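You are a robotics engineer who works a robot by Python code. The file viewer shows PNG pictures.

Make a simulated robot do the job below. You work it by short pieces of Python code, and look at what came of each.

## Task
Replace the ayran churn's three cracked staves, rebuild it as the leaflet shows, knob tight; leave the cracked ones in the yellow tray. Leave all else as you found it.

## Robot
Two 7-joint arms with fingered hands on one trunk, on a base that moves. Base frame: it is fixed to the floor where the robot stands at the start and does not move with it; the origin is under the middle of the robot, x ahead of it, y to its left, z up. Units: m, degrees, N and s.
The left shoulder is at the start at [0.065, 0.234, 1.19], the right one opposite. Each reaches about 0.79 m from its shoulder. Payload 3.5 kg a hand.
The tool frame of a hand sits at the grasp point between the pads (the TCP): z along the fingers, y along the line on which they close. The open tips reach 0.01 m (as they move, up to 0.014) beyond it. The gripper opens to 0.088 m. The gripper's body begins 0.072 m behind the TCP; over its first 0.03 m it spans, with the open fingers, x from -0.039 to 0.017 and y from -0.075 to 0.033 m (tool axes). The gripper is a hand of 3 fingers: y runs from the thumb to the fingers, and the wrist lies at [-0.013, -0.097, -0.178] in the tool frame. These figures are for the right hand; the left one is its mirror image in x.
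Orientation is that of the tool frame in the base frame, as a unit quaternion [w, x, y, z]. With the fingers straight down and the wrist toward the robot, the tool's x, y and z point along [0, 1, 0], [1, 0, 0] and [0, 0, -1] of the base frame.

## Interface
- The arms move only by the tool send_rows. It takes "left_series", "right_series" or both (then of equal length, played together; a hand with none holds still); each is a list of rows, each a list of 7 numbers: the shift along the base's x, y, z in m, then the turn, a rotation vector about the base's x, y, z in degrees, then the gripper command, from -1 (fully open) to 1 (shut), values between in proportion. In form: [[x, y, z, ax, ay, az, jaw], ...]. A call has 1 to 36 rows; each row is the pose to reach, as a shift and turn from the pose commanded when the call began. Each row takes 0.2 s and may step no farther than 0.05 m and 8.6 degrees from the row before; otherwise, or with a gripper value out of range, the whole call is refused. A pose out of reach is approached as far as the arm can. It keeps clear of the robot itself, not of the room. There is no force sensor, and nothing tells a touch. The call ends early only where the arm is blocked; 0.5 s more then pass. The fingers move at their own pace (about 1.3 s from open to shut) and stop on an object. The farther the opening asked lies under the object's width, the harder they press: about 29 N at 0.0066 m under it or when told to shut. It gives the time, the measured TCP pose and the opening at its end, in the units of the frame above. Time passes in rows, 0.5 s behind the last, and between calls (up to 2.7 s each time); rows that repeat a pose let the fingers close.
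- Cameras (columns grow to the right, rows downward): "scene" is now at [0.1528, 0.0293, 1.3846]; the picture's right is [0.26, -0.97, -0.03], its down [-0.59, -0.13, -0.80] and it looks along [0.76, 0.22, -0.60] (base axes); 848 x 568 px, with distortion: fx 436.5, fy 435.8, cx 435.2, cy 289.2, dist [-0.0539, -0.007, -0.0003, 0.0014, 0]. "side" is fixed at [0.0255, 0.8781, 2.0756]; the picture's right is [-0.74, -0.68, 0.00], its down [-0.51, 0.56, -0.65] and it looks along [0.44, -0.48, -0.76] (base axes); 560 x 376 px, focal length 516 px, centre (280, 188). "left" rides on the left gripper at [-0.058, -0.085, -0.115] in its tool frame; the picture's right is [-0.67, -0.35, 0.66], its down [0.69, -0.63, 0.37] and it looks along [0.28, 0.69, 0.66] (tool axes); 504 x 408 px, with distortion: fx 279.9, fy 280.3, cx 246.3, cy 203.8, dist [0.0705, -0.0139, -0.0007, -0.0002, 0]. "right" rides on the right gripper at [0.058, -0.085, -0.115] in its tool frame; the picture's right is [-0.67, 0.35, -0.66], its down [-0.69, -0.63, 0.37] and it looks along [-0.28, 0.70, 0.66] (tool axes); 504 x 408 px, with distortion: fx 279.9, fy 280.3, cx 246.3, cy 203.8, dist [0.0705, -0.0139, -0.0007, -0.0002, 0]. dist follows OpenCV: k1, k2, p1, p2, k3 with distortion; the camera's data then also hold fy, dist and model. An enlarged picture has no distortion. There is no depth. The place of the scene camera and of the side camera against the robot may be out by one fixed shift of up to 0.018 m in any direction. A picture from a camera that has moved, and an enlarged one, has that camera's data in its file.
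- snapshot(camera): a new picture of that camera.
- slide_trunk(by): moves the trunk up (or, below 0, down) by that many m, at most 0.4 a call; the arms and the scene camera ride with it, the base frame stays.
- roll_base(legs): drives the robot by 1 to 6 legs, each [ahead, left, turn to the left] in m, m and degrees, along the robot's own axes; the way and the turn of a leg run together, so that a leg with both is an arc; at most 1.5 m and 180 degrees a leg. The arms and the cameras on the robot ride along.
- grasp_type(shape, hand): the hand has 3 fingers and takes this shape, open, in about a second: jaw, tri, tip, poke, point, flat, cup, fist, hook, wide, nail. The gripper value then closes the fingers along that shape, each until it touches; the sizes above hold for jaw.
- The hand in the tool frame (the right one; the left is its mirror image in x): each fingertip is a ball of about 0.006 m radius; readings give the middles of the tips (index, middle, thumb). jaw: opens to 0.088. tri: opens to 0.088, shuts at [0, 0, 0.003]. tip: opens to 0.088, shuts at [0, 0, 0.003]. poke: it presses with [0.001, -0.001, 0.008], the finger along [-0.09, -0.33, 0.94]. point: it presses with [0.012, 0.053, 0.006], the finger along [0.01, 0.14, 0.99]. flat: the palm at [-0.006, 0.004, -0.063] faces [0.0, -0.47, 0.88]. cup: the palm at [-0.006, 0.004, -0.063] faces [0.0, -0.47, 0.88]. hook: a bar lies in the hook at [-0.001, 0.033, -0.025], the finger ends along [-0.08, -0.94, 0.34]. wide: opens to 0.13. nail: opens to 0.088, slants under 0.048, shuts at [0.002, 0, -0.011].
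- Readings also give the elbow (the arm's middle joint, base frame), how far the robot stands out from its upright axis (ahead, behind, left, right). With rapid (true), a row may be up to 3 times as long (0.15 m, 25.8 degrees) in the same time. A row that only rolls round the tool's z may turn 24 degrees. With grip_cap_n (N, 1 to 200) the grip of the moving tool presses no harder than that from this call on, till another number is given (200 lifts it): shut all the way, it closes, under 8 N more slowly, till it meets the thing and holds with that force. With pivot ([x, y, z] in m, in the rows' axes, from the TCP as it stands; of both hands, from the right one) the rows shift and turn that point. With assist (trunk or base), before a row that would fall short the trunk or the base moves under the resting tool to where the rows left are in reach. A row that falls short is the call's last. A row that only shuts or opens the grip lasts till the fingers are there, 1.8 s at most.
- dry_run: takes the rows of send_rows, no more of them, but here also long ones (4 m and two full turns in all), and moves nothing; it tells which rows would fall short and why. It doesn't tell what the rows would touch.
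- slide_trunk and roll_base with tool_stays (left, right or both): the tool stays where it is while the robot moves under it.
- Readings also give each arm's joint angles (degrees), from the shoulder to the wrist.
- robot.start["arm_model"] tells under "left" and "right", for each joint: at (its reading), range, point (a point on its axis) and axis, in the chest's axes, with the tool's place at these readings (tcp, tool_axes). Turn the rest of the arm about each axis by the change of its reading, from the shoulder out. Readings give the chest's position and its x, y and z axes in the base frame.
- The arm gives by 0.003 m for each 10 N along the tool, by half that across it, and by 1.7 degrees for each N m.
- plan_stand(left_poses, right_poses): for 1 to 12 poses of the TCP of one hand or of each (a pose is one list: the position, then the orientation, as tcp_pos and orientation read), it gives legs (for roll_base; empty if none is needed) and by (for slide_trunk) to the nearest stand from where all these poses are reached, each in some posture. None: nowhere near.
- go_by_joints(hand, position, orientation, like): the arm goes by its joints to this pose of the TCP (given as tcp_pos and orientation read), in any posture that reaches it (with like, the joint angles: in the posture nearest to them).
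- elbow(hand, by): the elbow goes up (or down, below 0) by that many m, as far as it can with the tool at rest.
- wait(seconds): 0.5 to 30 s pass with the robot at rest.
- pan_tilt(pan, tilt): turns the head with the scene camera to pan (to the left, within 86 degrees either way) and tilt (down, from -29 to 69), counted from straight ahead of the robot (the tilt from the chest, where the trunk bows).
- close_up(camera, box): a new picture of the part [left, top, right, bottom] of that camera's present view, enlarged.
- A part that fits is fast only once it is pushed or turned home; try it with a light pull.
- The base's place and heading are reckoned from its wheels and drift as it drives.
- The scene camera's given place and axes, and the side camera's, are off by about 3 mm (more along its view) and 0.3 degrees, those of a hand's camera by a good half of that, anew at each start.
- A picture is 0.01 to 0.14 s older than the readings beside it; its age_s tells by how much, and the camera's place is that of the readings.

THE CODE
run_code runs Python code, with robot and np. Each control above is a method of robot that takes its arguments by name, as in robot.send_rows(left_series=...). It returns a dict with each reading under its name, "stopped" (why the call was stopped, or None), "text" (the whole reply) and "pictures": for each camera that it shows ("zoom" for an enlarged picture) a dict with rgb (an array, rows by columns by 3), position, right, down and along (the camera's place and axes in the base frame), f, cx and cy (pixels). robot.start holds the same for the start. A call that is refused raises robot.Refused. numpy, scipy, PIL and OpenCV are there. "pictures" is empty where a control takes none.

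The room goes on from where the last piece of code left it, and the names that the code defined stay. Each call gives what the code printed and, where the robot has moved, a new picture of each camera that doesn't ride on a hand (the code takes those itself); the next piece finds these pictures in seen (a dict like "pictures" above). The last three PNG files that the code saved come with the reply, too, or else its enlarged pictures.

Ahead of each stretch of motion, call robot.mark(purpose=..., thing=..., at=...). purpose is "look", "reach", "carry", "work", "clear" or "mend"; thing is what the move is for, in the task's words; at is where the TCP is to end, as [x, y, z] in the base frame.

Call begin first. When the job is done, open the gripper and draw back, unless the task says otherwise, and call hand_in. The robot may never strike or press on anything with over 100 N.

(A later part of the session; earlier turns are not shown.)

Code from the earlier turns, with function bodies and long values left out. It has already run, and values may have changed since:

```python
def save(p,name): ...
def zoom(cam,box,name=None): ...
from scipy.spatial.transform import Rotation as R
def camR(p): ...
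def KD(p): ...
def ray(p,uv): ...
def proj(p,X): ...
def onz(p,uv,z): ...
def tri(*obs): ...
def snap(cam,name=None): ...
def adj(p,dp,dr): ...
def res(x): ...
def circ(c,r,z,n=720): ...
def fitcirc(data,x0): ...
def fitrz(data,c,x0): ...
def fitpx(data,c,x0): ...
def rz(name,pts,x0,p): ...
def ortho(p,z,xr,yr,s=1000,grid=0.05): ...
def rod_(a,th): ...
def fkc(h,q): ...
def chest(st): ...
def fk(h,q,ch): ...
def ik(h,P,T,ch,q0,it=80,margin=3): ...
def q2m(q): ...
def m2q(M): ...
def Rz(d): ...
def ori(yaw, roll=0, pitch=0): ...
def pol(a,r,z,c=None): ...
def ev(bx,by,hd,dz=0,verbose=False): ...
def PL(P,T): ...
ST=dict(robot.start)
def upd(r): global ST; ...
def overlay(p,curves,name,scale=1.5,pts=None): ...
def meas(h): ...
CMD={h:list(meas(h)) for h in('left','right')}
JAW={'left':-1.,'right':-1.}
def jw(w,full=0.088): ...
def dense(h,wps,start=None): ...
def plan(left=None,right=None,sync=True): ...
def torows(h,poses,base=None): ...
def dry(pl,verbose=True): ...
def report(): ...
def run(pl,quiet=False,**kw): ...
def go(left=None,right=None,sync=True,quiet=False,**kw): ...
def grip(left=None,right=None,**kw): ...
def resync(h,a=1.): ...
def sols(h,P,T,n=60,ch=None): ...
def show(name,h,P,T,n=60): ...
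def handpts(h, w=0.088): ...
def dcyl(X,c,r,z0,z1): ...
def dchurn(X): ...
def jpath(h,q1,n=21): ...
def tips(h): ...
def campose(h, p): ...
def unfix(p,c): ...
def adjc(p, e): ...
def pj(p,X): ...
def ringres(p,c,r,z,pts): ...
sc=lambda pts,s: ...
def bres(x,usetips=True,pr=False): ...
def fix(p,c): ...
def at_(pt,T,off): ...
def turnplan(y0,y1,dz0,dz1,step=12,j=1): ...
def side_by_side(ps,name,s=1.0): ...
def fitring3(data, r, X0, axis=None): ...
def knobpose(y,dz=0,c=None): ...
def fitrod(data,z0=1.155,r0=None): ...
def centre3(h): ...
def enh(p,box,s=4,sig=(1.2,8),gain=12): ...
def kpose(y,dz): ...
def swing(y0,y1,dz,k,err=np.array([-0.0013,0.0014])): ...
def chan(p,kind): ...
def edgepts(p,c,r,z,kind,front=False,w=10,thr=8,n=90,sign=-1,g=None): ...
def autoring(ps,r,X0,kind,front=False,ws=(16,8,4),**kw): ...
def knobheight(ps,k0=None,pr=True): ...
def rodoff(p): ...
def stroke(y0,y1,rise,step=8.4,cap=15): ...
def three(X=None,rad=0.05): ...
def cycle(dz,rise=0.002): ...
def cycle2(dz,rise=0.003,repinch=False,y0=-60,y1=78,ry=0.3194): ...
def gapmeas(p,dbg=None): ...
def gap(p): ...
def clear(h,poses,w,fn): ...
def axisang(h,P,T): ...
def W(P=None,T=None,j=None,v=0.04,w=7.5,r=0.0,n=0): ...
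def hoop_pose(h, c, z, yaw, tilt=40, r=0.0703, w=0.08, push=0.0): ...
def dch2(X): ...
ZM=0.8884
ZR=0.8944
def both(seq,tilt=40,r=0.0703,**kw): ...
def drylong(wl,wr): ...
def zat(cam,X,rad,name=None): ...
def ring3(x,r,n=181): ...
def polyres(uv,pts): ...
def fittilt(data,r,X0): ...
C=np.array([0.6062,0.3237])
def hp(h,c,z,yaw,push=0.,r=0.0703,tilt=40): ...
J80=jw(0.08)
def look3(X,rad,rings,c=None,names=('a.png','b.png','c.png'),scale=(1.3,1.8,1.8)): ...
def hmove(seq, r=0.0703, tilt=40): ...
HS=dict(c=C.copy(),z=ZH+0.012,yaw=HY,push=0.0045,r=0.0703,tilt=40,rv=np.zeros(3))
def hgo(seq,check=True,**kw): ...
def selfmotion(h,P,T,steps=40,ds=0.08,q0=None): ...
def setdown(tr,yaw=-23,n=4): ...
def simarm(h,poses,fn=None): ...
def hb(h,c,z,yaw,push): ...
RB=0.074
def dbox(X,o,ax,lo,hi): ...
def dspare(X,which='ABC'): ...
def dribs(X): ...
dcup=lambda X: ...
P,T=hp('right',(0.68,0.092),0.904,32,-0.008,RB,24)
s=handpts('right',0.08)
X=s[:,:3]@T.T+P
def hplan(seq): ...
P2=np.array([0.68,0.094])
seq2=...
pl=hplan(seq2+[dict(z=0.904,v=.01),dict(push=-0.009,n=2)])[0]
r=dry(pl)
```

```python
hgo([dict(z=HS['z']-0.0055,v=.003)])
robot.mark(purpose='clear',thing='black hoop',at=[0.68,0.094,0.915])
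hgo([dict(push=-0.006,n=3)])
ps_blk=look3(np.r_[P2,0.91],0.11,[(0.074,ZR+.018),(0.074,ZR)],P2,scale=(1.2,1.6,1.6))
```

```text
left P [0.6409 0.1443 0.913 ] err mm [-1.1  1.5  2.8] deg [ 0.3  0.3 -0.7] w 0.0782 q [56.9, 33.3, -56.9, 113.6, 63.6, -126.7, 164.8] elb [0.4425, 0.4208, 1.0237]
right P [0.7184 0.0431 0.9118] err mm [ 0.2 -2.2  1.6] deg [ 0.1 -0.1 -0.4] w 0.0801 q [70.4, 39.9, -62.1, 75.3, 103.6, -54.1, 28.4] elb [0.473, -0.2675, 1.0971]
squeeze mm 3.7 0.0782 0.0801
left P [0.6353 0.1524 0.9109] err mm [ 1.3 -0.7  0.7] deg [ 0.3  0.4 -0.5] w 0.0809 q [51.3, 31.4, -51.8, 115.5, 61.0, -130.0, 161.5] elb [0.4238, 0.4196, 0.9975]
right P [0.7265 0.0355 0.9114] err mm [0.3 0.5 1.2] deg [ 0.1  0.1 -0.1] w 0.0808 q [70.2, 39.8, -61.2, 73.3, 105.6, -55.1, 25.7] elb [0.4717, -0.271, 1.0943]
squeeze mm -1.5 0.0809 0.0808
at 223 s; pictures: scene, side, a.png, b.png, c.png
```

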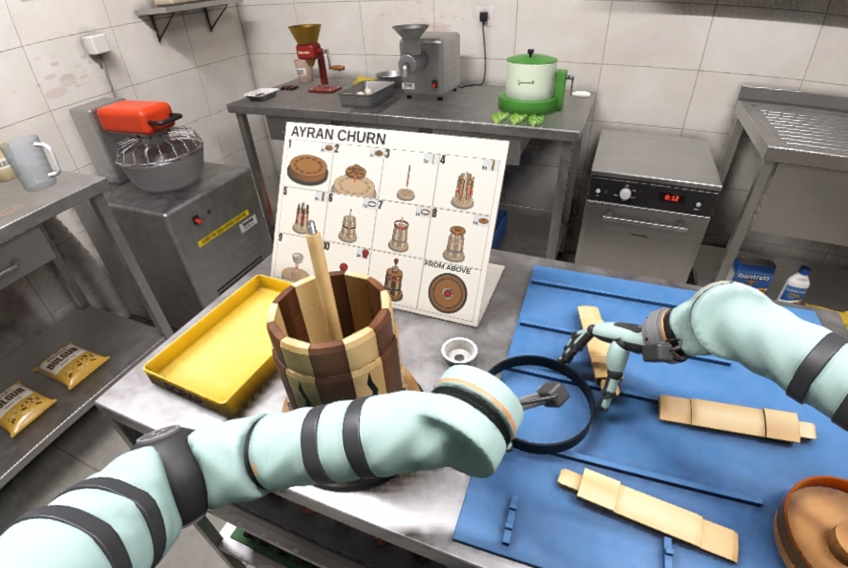

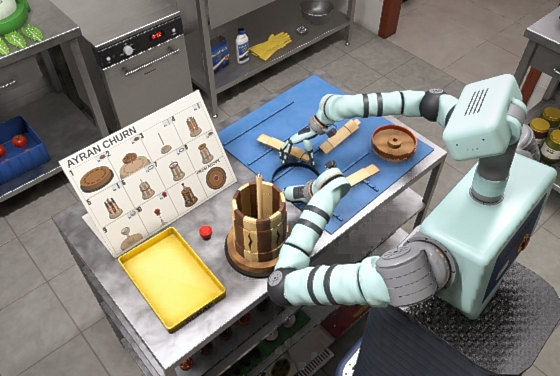

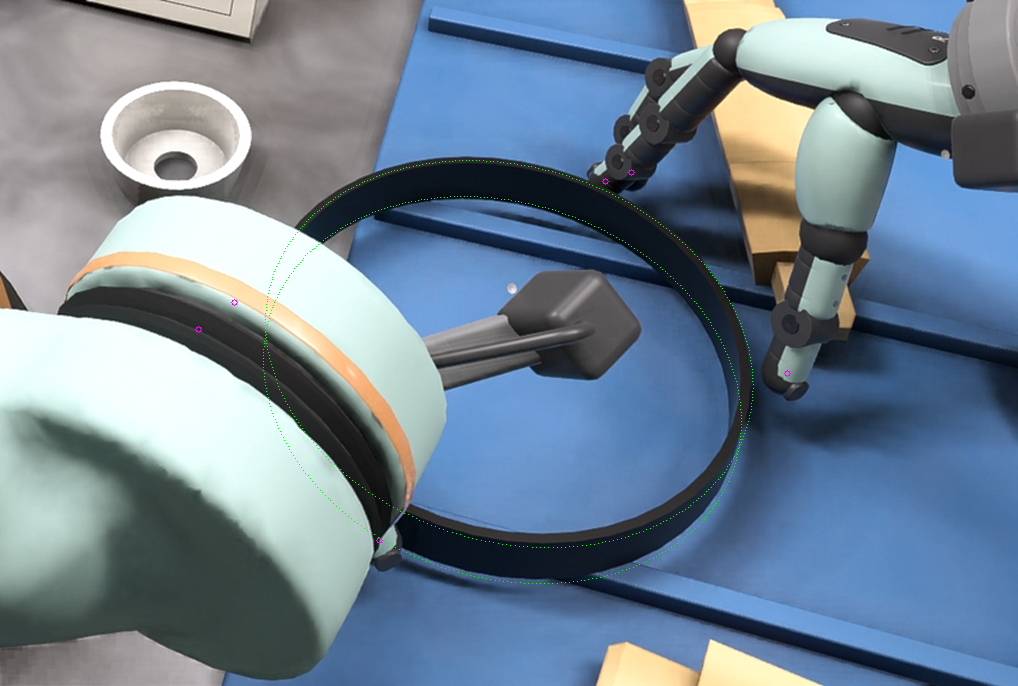

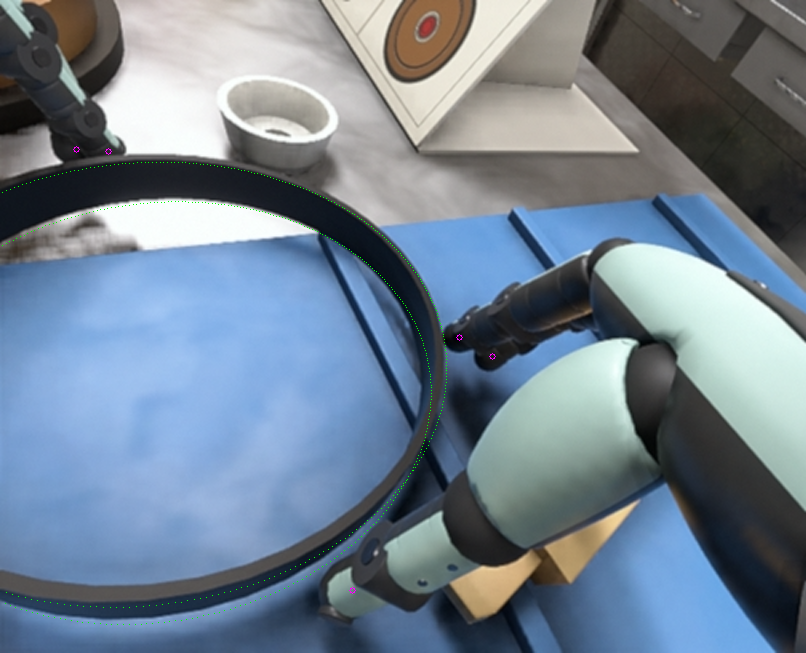

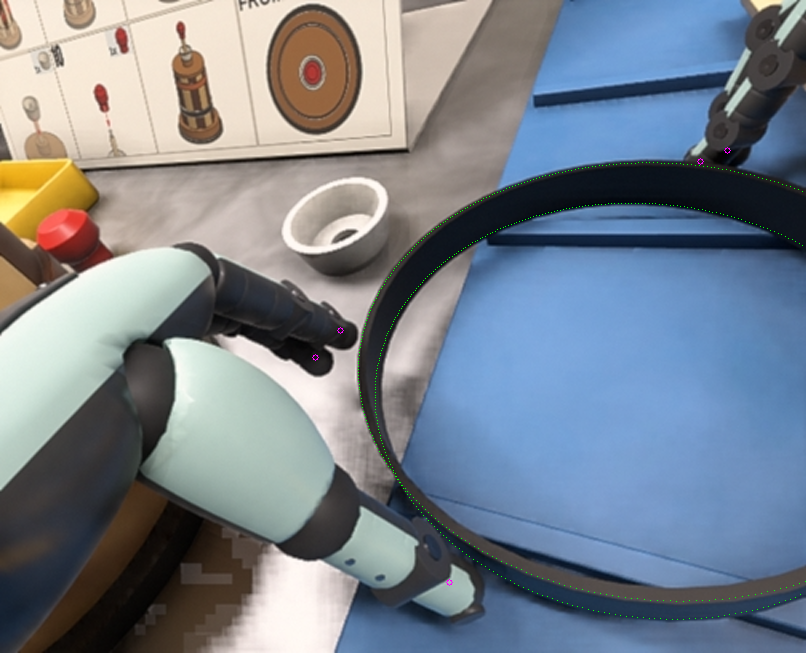

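```python
RM=0.0607
def stavepose(a,z=1.070,dr=0.,dt=0.):
    # left hand pinching the top of the stave at angle a; z: height of the fingertips
    T=ori(a+180); return at_(pol(a,RM+dr,z)+T[:,0]*dt,T,[0.001,0,0.003]),T
robot.mark(purpose='reach',thing='cracked stave',at=[float(v) for v in stavepose(233)[0]])
Pg,Tg=stavepose(233); TB=ori(-1.3,0,25); PB=np.array([0.703,-0.158,0.902])
pl=plan(left=[W(CMD['left'][0]+[-0.006,0,0.04],v=.02,r=.02),W([0.59,0.15,1.12],ori(45,-12),jw(0.04),r=.05),W(Pg+[-0.004,-0.006,0.07],Tg,jw(0.03),r=.02),W(Pg+[0,0,0.034],v=.015)],
        right=[W(CMD['right'][0]+[0.003,-0.006,0.05],v=.02,r=.03),W(PB-TB[:,2]*0.10+[0,0.02,0],TB,jw(0.06),v=.025,r=.03),W(PB-TB[:,2]*0.06,v=.02)])
dry(pl); print(min(clear('left',[q],0.03,dch2) for q in pl['left']),simarm('left',pl['left']))
run(pl)
def stavelines(a,dz=0,c=None):
    c=C if c is None else c; L=[]
    def P_(r,b,z): return pol(a+b,r,z+dz,c)
    for r,z0,z1 in((0.0737,0.919,0.96),(0.07,0.96,1.041),(0.066,1.047,1.077)):
        for b in(-14.8,14.8): L.append(np.linspace(P_(r,b,z0),P_(r,b,z1),60))
        for z in(z0,z1): L.append(np.array([P_(r,b,z) for b in np.linspace(-14.8,14.8,30)]))
    L.append(np.linspace(P_(0.0575,-14.8,1.084),P_(0.0575,14.8,1.084),40))
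    return L
zl=zat('left',pol(233,.06,1.07),0.05); overlay(zl,stavelines(233),'a.png',1.8,tips('left'))
zs=zat('scene',pol(233,.06,1.03),0.11); overlay(zs,stavelines(233)+stavelines(173),'b.png',1.3,tips('left'))
zr=zat('right',PB,0.09,'c.png')
```

```text
dry 13 rows: left hand would fall short: row 4, 5, 6, 7, 8, 9, 10, 11, 12, 13 (row 4: the arm would meet the robot's body; short by 0.008 m and 1.0 degrees; another posture of the arm reaches the last pose; with assist the robot looks for a place from which the rows are in reach)
left fingertips at the last pose, as now bent (base frame): [[0.603, 0.308, 1.104], [0.591, 0.317, 1.104], [0.543, 0.238, 1.106]]
right fingertips at the last pose, as now bent (base frame): [[0.718, -0.153, 0.97], [0.721, -0.167, 0.972], [0.636, -0.156, 0.935]]
0.014 (0.017, array([ 146.,   58., -125.,  124.,  125.,  -95.,  159.]))
left P [0.6162 0.1521 1.0095] err mm [  45.7 -122.5  -97.5] deg [-13.8 -14.2 -10.8] w 0.0679 q [40.0, -12.5, -15.4, 119.5, 40.6, -164.0, 128.8] elb [0.3588, 0.2234, 0.9379]
right P [ 0.7165 -0.0003  0.9664] err mm [ 38.9 157.1  10. ] deg [13.2 26.6 33.7] w 0.0772 q [73.1, 51.5, -62.8, 89.6, 94.7, -53.8, 43.8] elb [0.4588, -0.3153, 1.136]
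at 225 s; pictures: scene, side, a.png, b.png, c.png
```

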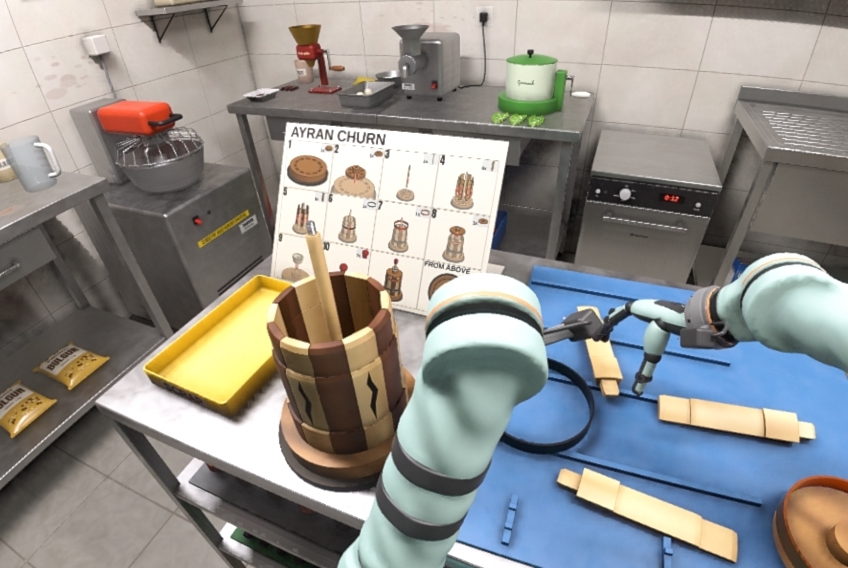

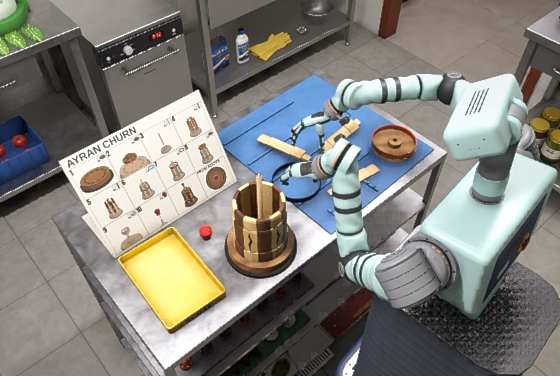

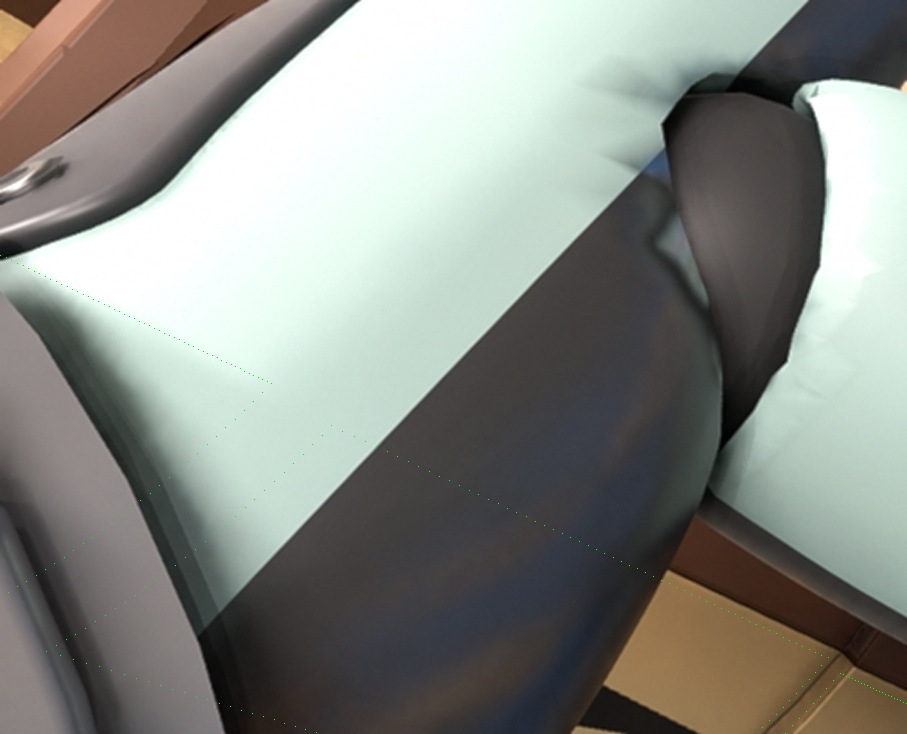

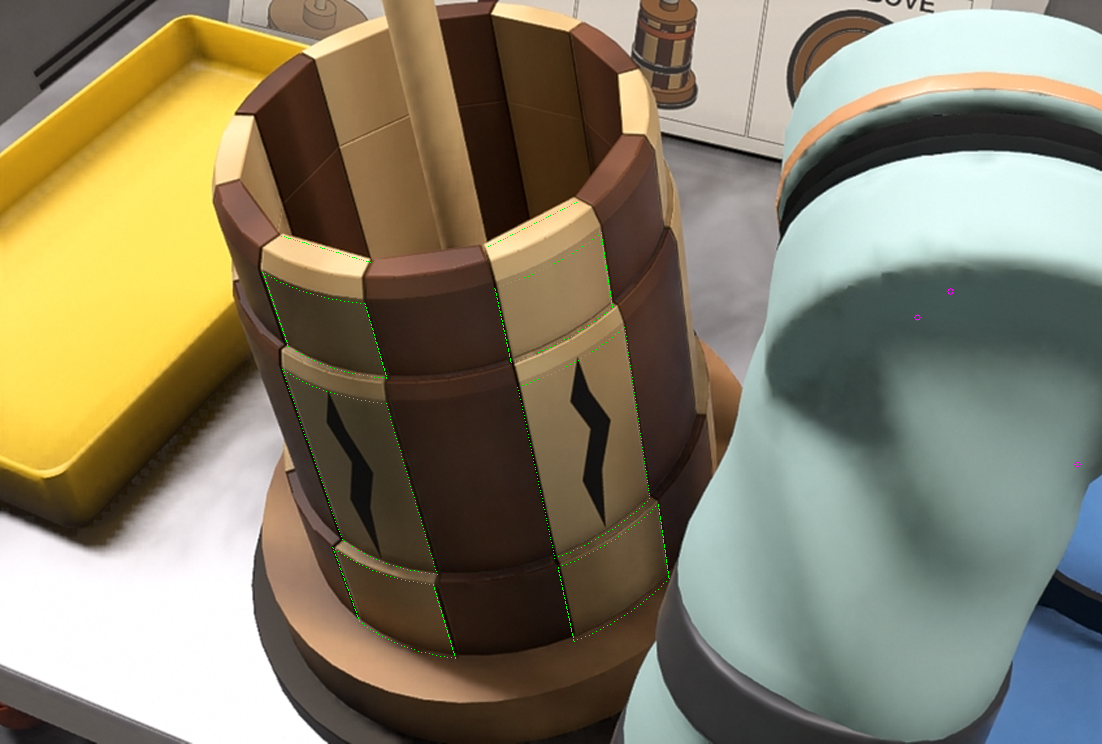

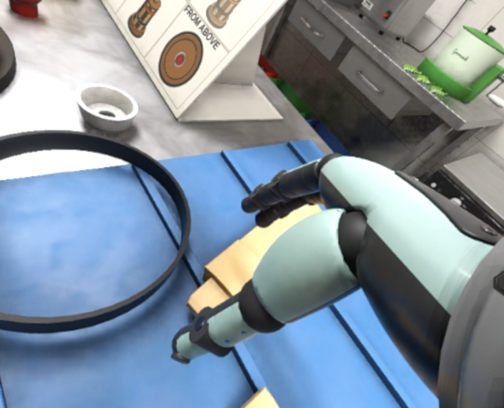

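```python
for h in('left','right'): CMD[h]=list(meas(h)); JAW[h]=jw(ST[h+'_width'])
_run=run
def run(pl,quiet=False,check=True,**kw):
    if check:
        r=dry(pl,False)
        if 'every row is in reach' not in r['text']: print(r['text']); raise RuntimeError('not in reach')
    r=_run(pl,quiet,**kw)
    if 'short' in r['text']: print(r['text']); raise RuntimeError('fell short')
    return r
ch=chest(ST)
for q,e in selfmotion('left',*CMD['left'],steps=30,ds=0.1)[::3]:
    pts=fk('left',np.radians(q),ch)[2]; t=np.linspace(0,1,12)[:,None]; X=pts[3]+(pts[5]-pts[3])*t
    print(np.round(q).astype(int),np.round(e,2),round(float(dch2(X).min()-0.045),3))
```

```text
[ 52 -64  32 120 -43 -88  46] [0.25 0.04 1.06] 0.126
[ 43 -60  21 120 -39 -93  51] [0.26 0.05 1.04] 0.126
[  38  -54   12  119  -33 -101   57] [0.27 0.07 1.02] 0.126
[  36  -47    5  119  -25 -110   64] [0.28 0.09 1.  ] 0.126
[  35  -41    0  119  -16 -119   73] [0.29 0.11 0.97] 0.126
[  35  -34   -4  119   -7 -127   82] [0.31 0.13 0.96] 0.126
[  36  -28   -7  119    3 -136   91] [0.32 0.16 0.95] 0.124
[  37  -23  -10  119   13 -143  101] [0.33 0.18 0.94] 0.12
[  38  -18  -12  119   23 -151  111] [0.34 0.2  0.94] 0.116
[  39  -14  -14  119   34 -158  122] [0.35 0.22 0.93] 0.11
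[  40  -11  -16  119   44 -166  132] [0.36 0.23 0.93] 0.106
[  41   -9  -17  120   55 -174  143] [0.37 0.24 0.94] 0.103
[  41   -8  -17  120   65 -184  153] [0.37 0.24 0.94] 0.102
[  40  -12  -15  119   73 -196  161] [0.36 0.23 0.93] 0.107
[  38  -18  -12  119   78 -209  166] [0.34 0.2  0.94] 0.115
[  36  -27   -8  119   81 -222  169] [0.32 0.16 0.95] 0.123
[  35  -36   -2  119   83 -235  172] [0.3  0.12 0.96] 0.126
[  35  -46    4  119   84 -248  173] [0.28 0.09 0.99] 0.126
[  38  -55   12  119   85 -260  174] [0.27 0.06 1.02] 0.126
[  45  -61   23  120   85 -268  175] [0.26 0.05 1.05] 0.126
at 225 s; pictures: none, as the robot has not moved
```

```python
import inspect
print(CMD,JAW)
p=snap('scene'); 
from PIL import Image
Image.fromarray(p['rgb']).save('scene.png')
p=snap('side'); Image.fromarray(p['rgb']).resize((1120,752)).save('side.png')
```

```text
{'left': [array([0.6162, 0.1521, 1.0095]), array([[-0.6324,  0.7428,  0.2198],
       [ 0.697 ,  0.6695, -0.257 ],
       [-0.3381, -0.0093, -0.9411]])], 'right': [array([ 0.7165, -0.0003,  0.9664]), array([[-0.4627,  0.878 , -0.1226],
       [ 0.8232,  0.4768,  0.3081],
       [ 0.329 ,  0.0416, -0.9434]])], 'hoop': [array([0.68  , 0.094 , 0.9089]), array([[ 0.788 , -0.6157,  0.    ],
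       [ 0.6157,  0.788 ,  0.    ],
       [ 0.    ,  0.    ,  1.    ]])]} {'left': -0.5431818181818182, 'right': -0.7545454545454549, 'hoop': 24}
at 225 s; pictures: scene.png, side.png
```

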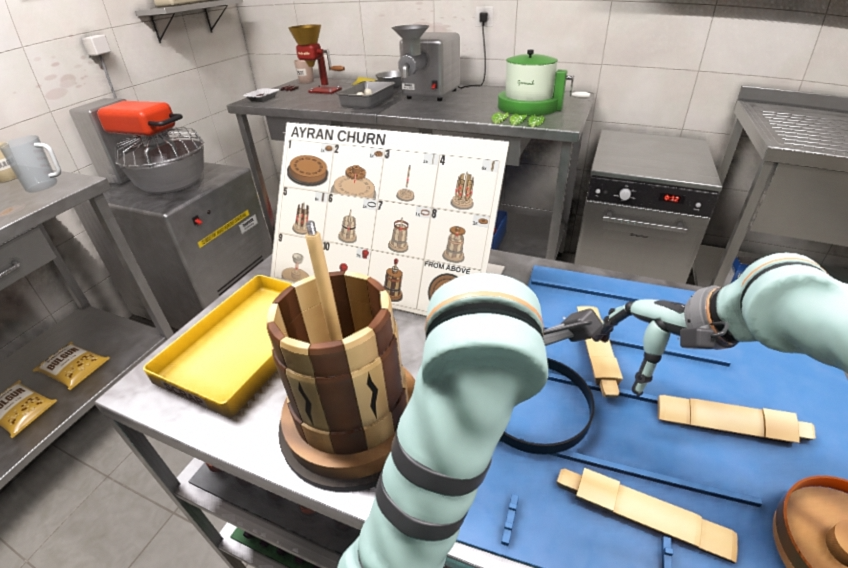

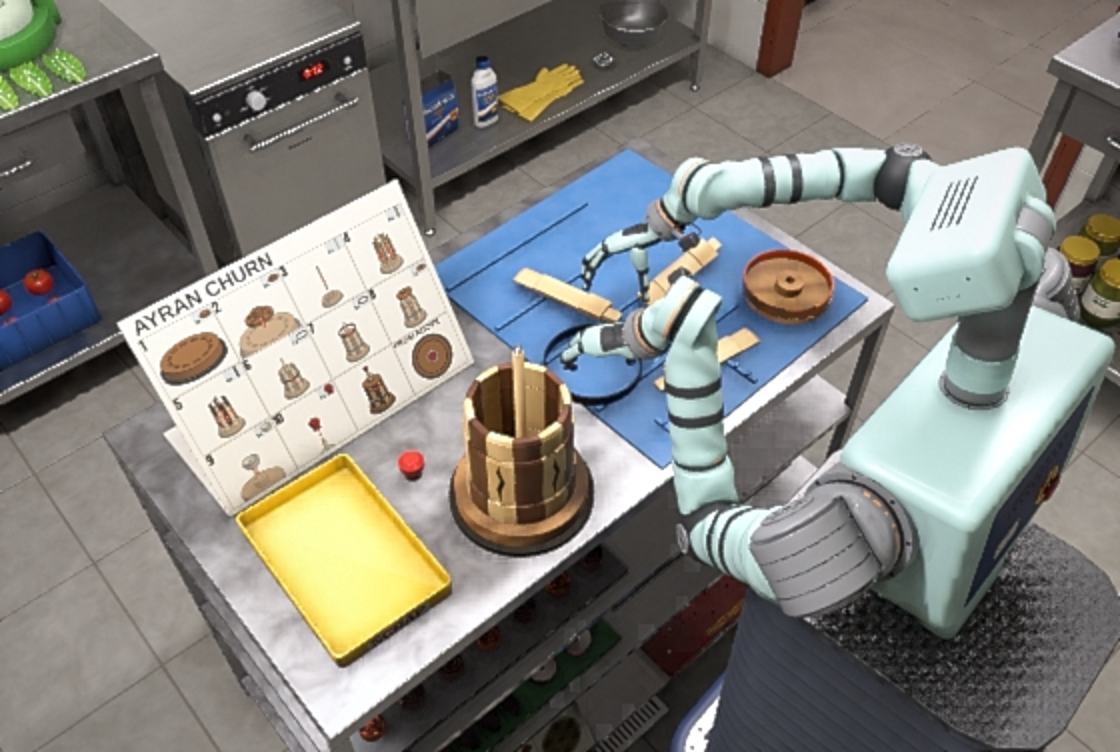

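```python
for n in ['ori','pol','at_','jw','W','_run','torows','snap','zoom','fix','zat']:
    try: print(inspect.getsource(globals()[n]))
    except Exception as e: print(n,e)
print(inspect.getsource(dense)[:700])
report(); print(chest(ST), ST['trunk travel left (down, up)'], RM)
for a in (233,173,113):
    P,T=stavepose(a); show(str(a),'left',P,T,80); print(P)
```

```text
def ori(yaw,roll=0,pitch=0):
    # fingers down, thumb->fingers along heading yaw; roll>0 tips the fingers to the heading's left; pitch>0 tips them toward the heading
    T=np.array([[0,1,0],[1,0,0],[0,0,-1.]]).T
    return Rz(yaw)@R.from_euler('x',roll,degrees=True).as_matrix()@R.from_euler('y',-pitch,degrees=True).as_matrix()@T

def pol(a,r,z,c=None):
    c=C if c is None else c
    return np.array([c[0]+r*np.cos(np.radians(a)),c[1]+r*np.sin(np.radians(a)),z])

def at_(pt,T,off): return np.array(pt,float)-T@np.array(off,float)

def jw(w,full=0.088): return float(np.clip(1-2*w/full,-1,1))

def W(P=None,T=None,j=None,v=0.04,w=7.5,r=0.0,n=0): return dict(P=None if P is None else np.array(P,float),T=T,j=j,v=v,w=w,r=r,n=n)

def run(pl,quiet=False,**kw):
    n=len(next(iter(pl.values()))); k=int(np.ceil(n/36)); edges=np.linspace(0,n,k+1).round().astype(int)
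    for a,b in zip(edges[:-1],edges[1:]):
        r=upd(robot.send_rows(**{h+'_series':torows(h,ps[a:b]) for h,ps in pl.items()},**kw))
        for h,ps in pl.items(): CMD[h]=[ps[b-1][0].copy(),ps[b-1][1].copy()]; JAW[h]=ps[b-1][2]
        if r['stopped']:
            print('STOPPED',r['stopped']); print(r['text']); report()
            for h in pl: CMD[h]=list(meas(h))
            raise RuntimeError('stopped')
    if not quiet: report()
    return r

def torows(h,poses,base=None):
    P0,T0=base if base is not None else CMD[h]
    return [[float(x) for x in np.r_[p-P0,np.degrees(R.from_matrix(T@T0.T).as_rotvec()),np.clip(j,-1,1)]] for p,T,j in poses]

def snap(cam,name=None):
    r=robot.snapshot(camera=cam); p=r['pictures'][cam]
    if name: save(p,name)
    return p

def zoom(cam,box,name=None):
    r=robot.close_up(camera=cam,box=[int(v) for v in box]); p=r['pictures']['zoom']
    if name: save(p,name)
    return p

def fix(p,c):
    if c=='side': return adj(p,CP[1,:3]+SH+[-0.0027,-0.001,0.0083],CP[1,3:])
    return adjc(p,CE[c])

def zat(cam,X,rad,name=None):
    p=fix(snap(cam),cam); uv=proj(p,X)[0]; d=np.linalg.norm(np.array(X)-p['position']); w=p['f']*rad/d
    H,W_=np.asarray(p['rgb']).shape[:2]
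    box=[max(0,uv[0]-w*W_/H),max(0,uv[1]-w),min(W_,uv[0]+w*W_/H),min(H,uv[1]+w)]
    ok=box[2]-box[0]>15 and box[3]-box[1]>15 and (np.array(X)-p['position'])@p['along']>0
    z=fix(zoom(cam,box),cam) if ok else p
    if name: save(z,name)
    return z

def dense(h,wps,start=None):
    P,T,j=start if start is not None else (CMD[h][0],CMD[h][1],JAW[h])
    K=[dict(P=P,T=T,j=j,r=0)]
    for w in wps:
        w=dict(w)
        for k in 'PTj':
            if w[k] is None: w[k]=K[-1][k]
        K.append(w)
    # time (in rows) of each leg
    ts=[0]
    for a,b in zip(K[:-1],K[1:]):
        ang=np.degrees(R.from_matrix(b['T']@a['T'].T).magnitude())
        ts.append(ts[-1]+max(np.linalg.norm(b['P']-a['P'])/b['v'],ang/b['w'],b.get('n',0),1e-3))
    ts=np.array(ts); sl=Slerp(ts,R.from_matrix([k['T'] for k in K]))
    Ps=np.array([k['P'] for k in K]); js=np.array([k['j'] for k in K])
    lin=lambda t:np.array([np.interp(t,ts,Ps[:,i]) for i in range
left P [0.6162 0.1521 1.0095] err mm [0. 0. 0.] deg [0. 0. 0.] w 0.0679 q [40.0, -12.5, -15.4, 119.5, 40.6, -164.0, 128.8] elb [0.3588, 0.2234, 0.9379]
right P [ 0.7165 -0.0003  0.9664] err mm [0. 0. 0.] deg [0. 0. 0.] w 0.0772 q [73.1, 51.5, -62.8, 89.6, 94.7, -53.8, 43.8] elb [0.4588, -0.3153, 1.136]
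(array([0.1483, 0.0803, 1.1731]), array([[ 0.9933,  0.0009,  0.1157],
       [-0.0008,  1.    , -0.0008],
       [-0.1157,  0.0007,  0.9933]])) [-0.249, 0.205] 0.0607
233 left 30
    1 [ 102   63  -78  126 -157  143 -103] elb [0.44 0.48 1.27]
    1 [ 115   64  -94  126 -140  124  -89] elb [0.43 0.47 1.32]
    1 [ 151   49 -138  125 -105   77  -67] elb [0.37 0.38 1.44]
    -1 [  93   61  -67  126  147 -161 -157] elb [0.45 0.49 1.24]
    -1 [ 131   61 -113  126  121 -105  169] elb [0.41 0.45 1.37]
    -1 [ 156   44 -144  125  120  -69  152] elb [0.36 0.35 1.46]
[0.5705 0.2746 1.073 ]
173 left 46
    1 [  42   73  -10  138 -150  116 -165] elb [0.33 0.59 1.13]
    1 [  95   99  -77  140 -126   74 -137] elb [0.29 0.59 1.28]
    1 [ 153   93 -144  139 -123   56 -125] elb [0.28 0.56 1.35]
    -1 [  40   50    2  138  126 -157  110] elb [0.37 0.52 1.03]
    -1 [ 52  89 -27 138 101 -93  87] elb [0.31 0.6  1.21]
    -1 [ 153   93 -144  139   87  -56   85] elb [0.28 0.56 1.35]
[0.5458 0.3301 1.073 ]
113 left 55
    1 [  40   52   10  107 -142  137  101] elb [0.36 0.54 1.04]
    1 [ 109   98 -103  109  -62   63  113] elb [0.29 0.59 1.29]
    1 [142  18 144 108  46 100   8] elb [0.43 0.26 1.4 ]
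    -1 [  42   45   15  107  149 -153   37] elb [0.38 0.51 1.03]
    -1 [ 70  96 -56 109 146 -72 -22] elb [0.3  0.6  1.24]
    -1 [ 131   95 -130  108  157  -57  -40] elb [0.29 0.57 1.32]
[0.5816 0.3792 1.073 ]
at 225 s; pictures: none, as the robot has not moved
```

```python
np.set_printoptions(linewidth=200,suppress=True)
def dall(X): return np.minimum.reduce([dch2(X),dspare(X),dcup(X),dcyl(X,np.array([0.681,0.095]),0.075,0.87,0.913),X[:,2]-ZM+np.where(X[:,0]<0.46,1,0)])
def jpath(h,q1,w=0.05,n=15,pr=True,q0=None):
    q0=np.array(ST[h+'_joint angles'] if q0 is None else q0); ch=chest(ST); s=handpts(h,w); mh=9; ma=9
    for t in np.linspace(0,1,n):
        p,T,pts,ax=fk(h,np.radians(q0+(np.array(q1)-q0)*t),ch); u=np.linspace(0,1,12)[:,None]
        X=np.r_[pts[3]+(pts[5]-pts[3])*u,pts[1]+(pts[3]-pts[1])*u]; a=(dall(X)-.045).min(); b=(dall(s[:,:3]@T.T+p)-s[:,3]).min(); mh=min(mh,b); ma=min(ma,a)
        if pr: print(round(t,2),np.round(p,3),'z',np.round(T[:,2],2),'elb',np.round(pts[3],2),round(a,3),round(b,3))
    return round(ma,3),round(mh,3)
P,T=stavepose(233,z=1.13)
sm=selfmotion('left',P,T,q0=[146,58,-125,124,125,-95,159],steps=25)
for q,e in sm[::3]: print(np.round(q),np.round(e,2),jpath('left',q,pr=False))
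```

```text
[ 104.   64.  -69.  122.  155. -161.  199.] [0.44 0.48 1.29] (np.float64(0.01), np.float64(0.011))
[ 108.   65.  -73.  122.  149. -152.  192.] [0.43 0.48 1.3 ] (np.float64(0.009), np.float64(0.011))
[ 112.   66.  -79.  122.  144. -144.  185.] [0.42 0.48 1.32] (np.float64(0.008), np.float64(0.011))
[ 118.   66.  -86.  122.  139. -136.  179.] [0.42 0.48 1.33] (np.float64(0.004), np.float64(0.011))
[ 124.   66.  -93.  122.  136. -128.  174.] [0.41 0.47 1.35] (np.float64(0.001), np.float64(0.011))
[ 130.   66. -101.  122.  133. -121.  170.] [0.4  0.47 1.37] (np.float64(0.002), np.float64(0.011))
[ 137.   64. -109.  122.  131. -113.  165.] [0.39 0.46 1.39] (np.float64(0.006), np.float64(0.011))
[ 143.   62. -117.  122.  130. -105.  161.] [0.38 0.44 1.41] (np.float64(0.006), np.float64(0.011))
[ 149.   60. -125.  122.  129.  -97.  156.] [0.36 0.43 1.43] (np.float64(0.008), np.float64(0.011))
[ 155.   56. -132.  121.  129.  -89.  152.] [0.35 0.41 1.45] (np.float64(0.014), np.float64(0.011))
[ 160.   51. -139.  121.  130.  -81.  147.] [0.34 0.38 1.46] (np.float64(0.021), np.float64(0.011))
[ 165.   46. -146.  121.  131.  -73.  142.] [0.32 0.36 1.48] (np.float64(0.03), np.float64(0.01))
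[ 168.   40. -152.  121.  134.  -65.  136.] [0.31 0.33 1.49] (np.float64(0.039), np.float64(0.002))
[ 171.   34. -157.  121.  138.  -58.  129.] [0.3  0.3  1.49] (np.float64(0.049), np.float64(-0.006))
[ 173.   28. -162.  120.  143.  -51.  121.] [0.29 0.27 1.49] (np.float64(0.059), np.float64(-0.014))
[ 175.   22. -165.  120.  150.  -46.  113.] [0.28 0.24 1.49] (np.float64(0.069), np.float64(-0.016))
[ 176.   17. -169.  120.  157.  -42.  105.] [0.27 0.21 1.48] (np.float64(0.077), np.float64(-0.012))
at 225 s; pictures: none, as the robot has not moved
```

```python
print(jpath('left',[146,61,-121,122,129,-101,158]))
for P_,T_ in [((0.60,0.16,1.02),ori(20,-30,15)),((0.60,0.16,1.03),ori(10,-35,20)),((0.58,0.16,1.05),ori(20,-20,30)),((0.57,0.17,1.07),ori(20,-30,30)),((0.56,0.19,1.1),ori(30,-30,30))]:
    sm=selfmotion('left',np.array(P_),T_,steps=45)
    print(P_)
    for q,e in sm[::6]: print('   ',np.round(q),np.round(e,2))
```

```text
0.0 [0.615 0.151 1.011] z [ 0.22 -0.25 -0.94] elb [0.36 0.22 0.94] 0.11 0.047
0.07 [0.619 0.097 1.058] z [ 0.31 -0.3  -0.9 ] elb [0.39 0.24 0.96] 0.098 0.104
0.14 [0.609 0.049 1.089] z [ 0.35 -0.34 -0.87] elb [0.43 0.25 0.98] 0.078 0.158
0.21 [0.591 0.011 1.104] z [ 0.36 -0.34 -0.87] elb [0.45 0.26 1.02] 0.049 0.178
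0.29 [ 0.573 -0.013  1.104] z [ 0.35 -0.31 -0.88] elb [0.48 0.28 1.05] 0.023 0.176
0.36 [ 0.56  -0.021  1.094] z [ 0.34 -0.25 -0.91] elb [0.49 0.29 1.09] 0.007 0.166
0.43 [ 0.555 -0.014  1.078] z [ 0.32 -0.16 -0.93] elb [0.51 0.3  1.14] 0.019 0.152
0.5 [0.559 0.007 1.065] z [ 0.3  -0.05 -0.95] elb [0.51 0.31 1.18] 0.044 0.139
0.57 [0.568 0.039 1.057] z [ 0.27  0.06 -0.96] elb [0.51 0.33 1.23] 0.055 0.133
0.64 [0.579 0.08  1.057] z [ 0.23  0.15 -0.96] elb [0.5  0.34 1.27] 0.086 0.138
0.71 [0.588 0.124 1.064] z [ 0.17  0.22 -0.96] elb [0.48 0.36 1.31] 0.117 0.113
0.79 [0.592 0.169 1.078] z [ 0.11  0.24 -0.97] elb [0.46 0.38 1.35] 0.138 0.064
0.86 [0.59  0.211 1.096] z [ 0.05  0.21 -0.98] elb [0.43 0.39 1.38] 0.149 0.022
0.93 [0.583 0.247 1.114] z [ 0.01  0.13 -0.99] elb [0.4  0.41 1.4 ] 0.152 0.023
1.0 [0.571 0.275 1.13 ] z [-0.01  0.   -1.  ] elb [0.37 0.43 1.42] 0.148 0.01
(np.float64(0.007), np.float64(0.01))
(0.6, 0.16, 1.02)
    [ 27. -75.  20. 135. -18. -70.   5.] [0.21 0.03 1.09]
    [ 12. -70.   2. 134. -18. -74.  11.] [0.21 0.04 1.07]
    [ 13. -55.  -4. 134. -13. -86.  29.] [0.22 0.07 1.  ]
    [ 16. -40.  -8. 134.  -5. -98.  47.] [0.24 0.12 0.95]
    [  20.  -26.  -12.  135.    4. -109.   64.] [0.26 0.18 0.91]
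    [  24.  -12.  -17.  135.   15. -119.   82.] [0.29 0.24 0.9 ]
    [  29.    1.  -22.  135.   27. -127.  101.] [0.33 0.3  0.9 ]
    [  34.   13.  -27.  136.   40. -133.  119.] [0.36 0.36 0.92]
    [  42.   27.  -35.  136.   51. -135.  137.] [0.39 0.41 0.96]
    [  52.   39.  -46.  137.   59. -132.  153.] [0.43 0.45 1.03]
    [  67.   49.  -61.  137.   63. -124.  166.] [0.45 0.48 1.1 ]
    [  83.   55.  -78.  138.   64. -115.  175.] [0.46 0.48 1.18]
    [ 100.   55.  -96.  138.   62. -106.  183.] [0.47 0.46 1.25]
    [ 116.   52. -113.  137.   60.  -95.  192.] [0.46 0.42 1.31]
    [ 130.   44. -129.  137.   56.  -84.  202.] [0.45 0.37 1.37]
(0.6, 0.16, 1.03)
    [ 47. -71.  43. 140.   2. -81.   0.] [0.23 0.03 1.08]
    [ 29. -68.  23. 139.   1. -83.   5.] [0.22 0.04 1.06]
    [ 17. -57.   6. 138.   3. -88.  18.] [0.23 0.06 1.01]
    [ 16. -42.  -2. 138.   8. -96.  36.] [0.24 0.11 0.95]
    [  18.  -26.   -8.  138.   15. -103.   55.] [0.26 0.18 0.91]
    [  21.  -10.  -13.  138.   23. -109.   75.] [0.28 0.25 0.89]
    [  26.    6.  -19.  138.   31. -113.   94.] [0.32 0.33 0.89]
    [  32.   22.  -26.  139.   38. -115.  112.] [0.35 0.4  0.93]
    [  41.   37.  -36.  139.   44. -113.  130.] [0.39 0.46 0.98]
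    [  53.   49.  -50.  140.   47. -109.  146.] [0.41 0.5  1.05]
    [  68.   58.  -66.  140.   48. -104.  159.] [0.43 0.51 1.13]
    [ 84.  61. -84. 141.  47. -99. 170.] [0.45 0.5  1.2 ]
    [ 101.   61. -102.  141.   45.  -94.  181.] [0.45 0.48 1.26]
    [ 117.   56. -119.  140.   43.  -89.  193.] [0.45 0.44 1.32]
    [ 131.   46. -134.  140.   39.  -83.  207.] [0.44 0.38 1.37]
(0.58, 0.16, 1.05)
    [-26. -58. -45. 134. -39. -57.  19.] [0.15 0.05 1.03]
    [ -9. -50. -34. 135. -37. -68.  30.] [0.17 0.08 0.99]
    [  4. -39. -29. 135. -32. -82.  43.] [0.2  0.12 0.94]
    [ 14. -27. -29. 136. -23. -97.  58.] [0.24 0.17 0.91]
    [  21.  -15.  -30.  137.  -12. -112.   74.] [0.28 0.22 0.9 ]
    [  28.   -5.  -33.  137.    0. -126.   90.] [0.31 0.26 0.9 ]
    [  34.    4.  -36.  137.   14. -138.  107.] [0.35 0.3  0.91]
    [  39.   11.  -39.  138.   29. -150.  124.] [0.38 0.33 0.93]
    [  43.   16.  -43.  138.   45. -162.  142.] [0.4  0.36 0.95]
    [  47.   20.  -45.  138.   61. -174.  159.] [0.41 0.37 0.96]
    [  46.   19.  -44.  138.   76. -191.  174.] [0.41 0.37 0.96]
    [  38.   10.  -39.  138.   86. -212.  180.] [0.37 0.33 0.93]
    [  29.   -3.  -33.  137.   91. -232.  181.] [0.32 0.27 0.9 ]
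    [  19.  -18.  -30.  136.   95. -252.  180.] [0.26 0.2  0.9 ]
    [   8.  -34.  -28.  136.  100. -272.  177.] [0.21 0.14 0.93]
(0.57, 0.17, 1.07)
    [-31. -60. -49. 140. -29. -60.  18.] [0.15 0.05 1.04]
    [-13. -53. -36. 141. -29. -69.  28.] [0.17 0.07 1.  ]
    [  1. -42. -29. 141. -26. -81.  43.] [0.19 0.11 0.95]
    [ 11. -29. -27. 142. -19. -95.  58.] [0.23 0.16 0.92]
    [  19.  -17.  -28.  142.  -10. -109.   75.] [0.26 0.21 0.9 ]
    [  26.   -6.  -30.  143.    1. -123.   91.] [0.3  0.26 0.89]
    [  31.    3.  -33.  143.   14. -135.  109.] [0.34 0.3  0.91]
    [  37.   12.  -36.  144.   28. -147.  126.] [0.37 0.34 0.92]
    [  42.   18.  -40.  144.   43. -158.  144.] [0.39 0.37 0.95]
    [  46.   24.  -43.  144.   59. -169.  163.] [0.41 0.39 0.97]
    [  48.   25.  -44.  144.   75. -183.  179.] [0.42 0.39 0.98]
    [  42.   18.  -39.  144.   87. -203.  188.] [0.39 0.37 0.95]
    [  32.    5.  -33.  143.   93. -223.  188.] [0.34 0.31 0.91]
    [  23.  -11.  -29.  143.   98. -243.  185.] [0.29 0.24 0.89]
    [  13.  -27.  -27.  142.  102. -262.  182.] [0.23 0.17 0.91]
(0.56, 0.19, 1.1)
    [-27. -60. -53. 140. -48. -62.  33.] [0.16 0.05 1.04]
    [ -8. -54. -40. 141. -45. -72.  40.] [0.18 0.07 1.  ]
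    [  7. -44. -31. 141. -39. -87.  51.] [0.21 0.1  0.96]
    [  18.  -32.  -29.  142.  -30. -103.   64.] [0.25 0.14 0.93]
    [  25.  -22.  -29.  142.  -19. -118.   78.] [0.29 0.19 0.91]
    [  31.  -12.  -30.  143.   -6. -133.   93.] [0.32 0.23 0.91]
    [  36.   -5.  -31.  143.    9. -148.  110.] [0.35 0.26 0.92]
    [  39.    0.  -33.  143.   24. -162.  126.] [0.37 0.28 0.93]
    [  41.    3.  -34.  143.   40. -176.  143.] [0.38 0.29 0.93]
    [  40.    2.  -33.  143.   56. -193.  158.] [0.37 0.29 0.93]
    [  36.   -5.  -32.  143.   69. -212.  170.] [0.35 0.26 0.92]
    [  29.  -16.  -29.  143.   78. -233.  176.] [0.31 0.21 0.91]
    [  19.  -30.  -28.  142.   85. -254.  180.] [0.25 0.15 0.93]
    [   7.  -44.  -31.  141.   90. -273.  181.] [0.21 0.1  0.96]
    [  -9.  -54.  -41.  140.   95. -289.  180.] [0.17 0.06 1.01]
at 225 s; pictures: none, as the robot has not moved
```

```python
def armclr(h,q):
    pts=fk(h,np.radians(q),chest(ST))[2]; u=np.linspace(0,1,12)[:,None]
    X=np.r_[pts[3]+(pts[5]-pts[3])*u,pts[1]+(pts[3]-pts[1])*u]; return round(float((dall(X)-.045).min()),3)
for P_,T_ in [((0.59,0.18,1.06),ori(0,-20,5)),((0.58,0.19,1.08),ori(-5,-15,0)),((0.58,0.18,1.06),ori(-10,-20,0)),((0.57,0.19,1.08),ori(-15,-15,0))]:
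    pl=plan(left=[W(P_,T_,jw(0.032),v=0.025,w=7)]); r=dry(pl,False)
    sa=simarm('left',pl['left']); print(P_,'every row' in r['text'],sa,clear('left',pl['left'],0.068,dall))
    sm=selfmotion('left',np.array(P_),T_,steps=60,q0=sa[1])
    for q,e in sm[50::6]: print('   ',np.round(q),np.round(e,2),armclr('left',q))
```

```text
(0.59, 0.18, 1.06) False (0.086, array([  43.,  -22.,   10.,  133.,   61., -163.,   78.])) 0.033
    [  51.  -36.   23.  133.   38. -153.   52.] [0.34 0.12 0.99] 0.099
    [  47.  -29.   16.  133.   54. -164.   69.] [0.35 0.15 0.97] 0.095
    [  46.  -24.   12.  133.   70. -175.   87.] [0.36 0.18 0.96] 0.089
    [  46.  -27.   14.  133.   84. -192.  100.] [0.36 0.16 0.97] 0.093
    [  53.  -40.   26.  133.   89. -211.  103.] [0.34 0.11 1.01] 0.099
    [  66.  -49.   43.  134.   92. -225.  102.] [0.33 0.07 1.05] 0.099
    [  82.  -54.   63.  135.   94. -234.  102.] [0.32 0.05 1.08] 0.099
    [  99.  -56.   83.  135.   96. -241.  101.] [0.31 0.04 1.11] 0.099
    [ 116.  -56.  103.  135.   99. -247.  100.] [0.31 0.03 1.14] 0.099
    [ 133.  -53.  124.  134.  101. -254.   98.] [0.3  0.02 1.18] 0.099
    [ 148.  -47.  143.  134.  103. -264.   96.] [0.3  0.02 1.22] 0.099
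    [ 159.  -35.  159.  133.  106. -278.   92.] [0.3  0.04 1.29] 0.099
(0.58, 0.19, 1.08) False (0.079, array([  46.,  -22.,   11.,  129.,   60., -163.,   71.])) 0.036
    [  83.  -48.   58.  132.   73. -212.   81.] [0.35 0.06 1.09] 0.097
    [  72.  -43.   44.  131.   64. -196.   73.] [0.36 0.08 1.06] 0.097
    [  69.  -41.   40.  131.   49. -179.   59.] [0.36 0.09 1.05] 0.097
    [  72.  -43.   43.  131.   33. -165.   42.] [0.36 0.09 1.06] 0.097
    [  79.  -46.   52.  131.   18. -153.   27.] [0.35 0.07 1.08] 0.097
    [  90.  -49.   66.  132.    6. -142.   14.] [0.34 0.06 1.1 ] 0.097
    [ 103.  -51.   82.  132.   -3. -133.    3.] [0.34 0.04 1.13] 0.097
    [ 118.  -51.  100.  132.  -11. -124.   -7.] [0.33 0.04 1.16] 0.097
    [ 133.  -49.  117.  132.  -19. -115.  -16.] [0.32 0.03 1.19] 0.097
    [ 146.  -44.  134.  131.  -27. -104.  -26.] [0.31 0.03 1.24] 0.097
    [157. -36. 149. 131. -35. -92. -37.] [0.31 0.04 1.29] 0.097
    [164. -24. 161. 130. -44. -77. -48.] [0.3  0.06 1.34] 0.097
(0.58, 0.18, 1.06) False (0.065, array([  43.,  -22.,   13.,  129.,   69., -163.,   72.])) 0.031
    [  88.  -49.   70.  131.   78. -212.   76.] [0.35 0.06 1.1 ] 0.076
    [  74.  -45.   53.  131.   71. -197.   70.] [0.35 0.08 1.06] 0.076
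    [  69.  -43.   46.  131.   57. -180.   57.] [0.36 0.09 1.05] 0.076
    [  72.  -44.   51.  131.   41. -166.   41.] [0.35 0.08 1.06] 0.076
    [  80.  -47.   61.  131.   27. -155.   26.] [0.35 0.07 1.08] 0.076
    [  92.  -49.   75.  131.   15. -145.   13.] [0.34 0.06 1.1 ] 0.076
    [ 106.  -50.   91.  131.    5. -136.    1.] [0.34 0.05 1.13] 0.076
    [ 120.  -49.  108.  131.   -3. -128.   -9.] [0.34 0.04 1.17] 0.076
    [ 134.  -46.  125.  131.  -12. -118.  -20.] [0.33 0.03 1.2 ] 0.076
    [ 145.  -39.  140.  130.  -21. -107.  -31.] [0.33 0.04 1.25] 0.076
    [154. -30. 154. 130. -31. -94. -44.] [0.33 0.05 1.3 ] 0.076
    [160. -18. 164. 129. -40. -79. -56.] [0.33 0.08 1.36] 0.076
(0.57, 0.19, 1.08) False (0.072, array([  44.,  -22.,   13.,  129.,   67., -163.,   65.])) 0.036
    [ 102.  -48.   82.  132.   70. -212.   64.] [0.35 0.05 1.13] 0.089
    [  90.  -46.   67.  132.   61. -198.   56.] [0.36 0.06 1.1 ] 0.089
    [  84.  -45.   60.  131.   47. -181.   43.] [0.36 0.07 1.09] 0.089
    [  88.  -46.   64.  132.   31. -166.   27.] [0.36 0.07 1.1 ] 0.089
    [  96.  -48.   75.  132.   17. -154.   12.] [0.35 0.06 1.12] 0.089
    [ 108.  -48.   89.  132.    5. -144.   -1.] [0.35 0.05 1.14] 0.089
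    [ 121.  -48.  104.  132.   -5. -134.  -12.] [0.34 0.04 1.17] 0.089
    [ 134.  -45.  120.  131.  -15. -123.  -23.] [0.33 0.04 1.21] 0.089
    [ 146.  -39.  136.  131.  -24. -112.  -34.] [0.33 0.04 1.25] 0.089
    [156. -31. 149. 130. -34. -98. -45.] [0.32 0.05 1.3 ] 0.089
    [162. -20. 160. 130. -44. -83. -57.] [0.31 0.07 1.36] 0.089
    [166.  -7. 169. 130. -53. -66. -68.] [0.31 0.12 1.41] 0.089
at 225 s; pictures: scene, side
```

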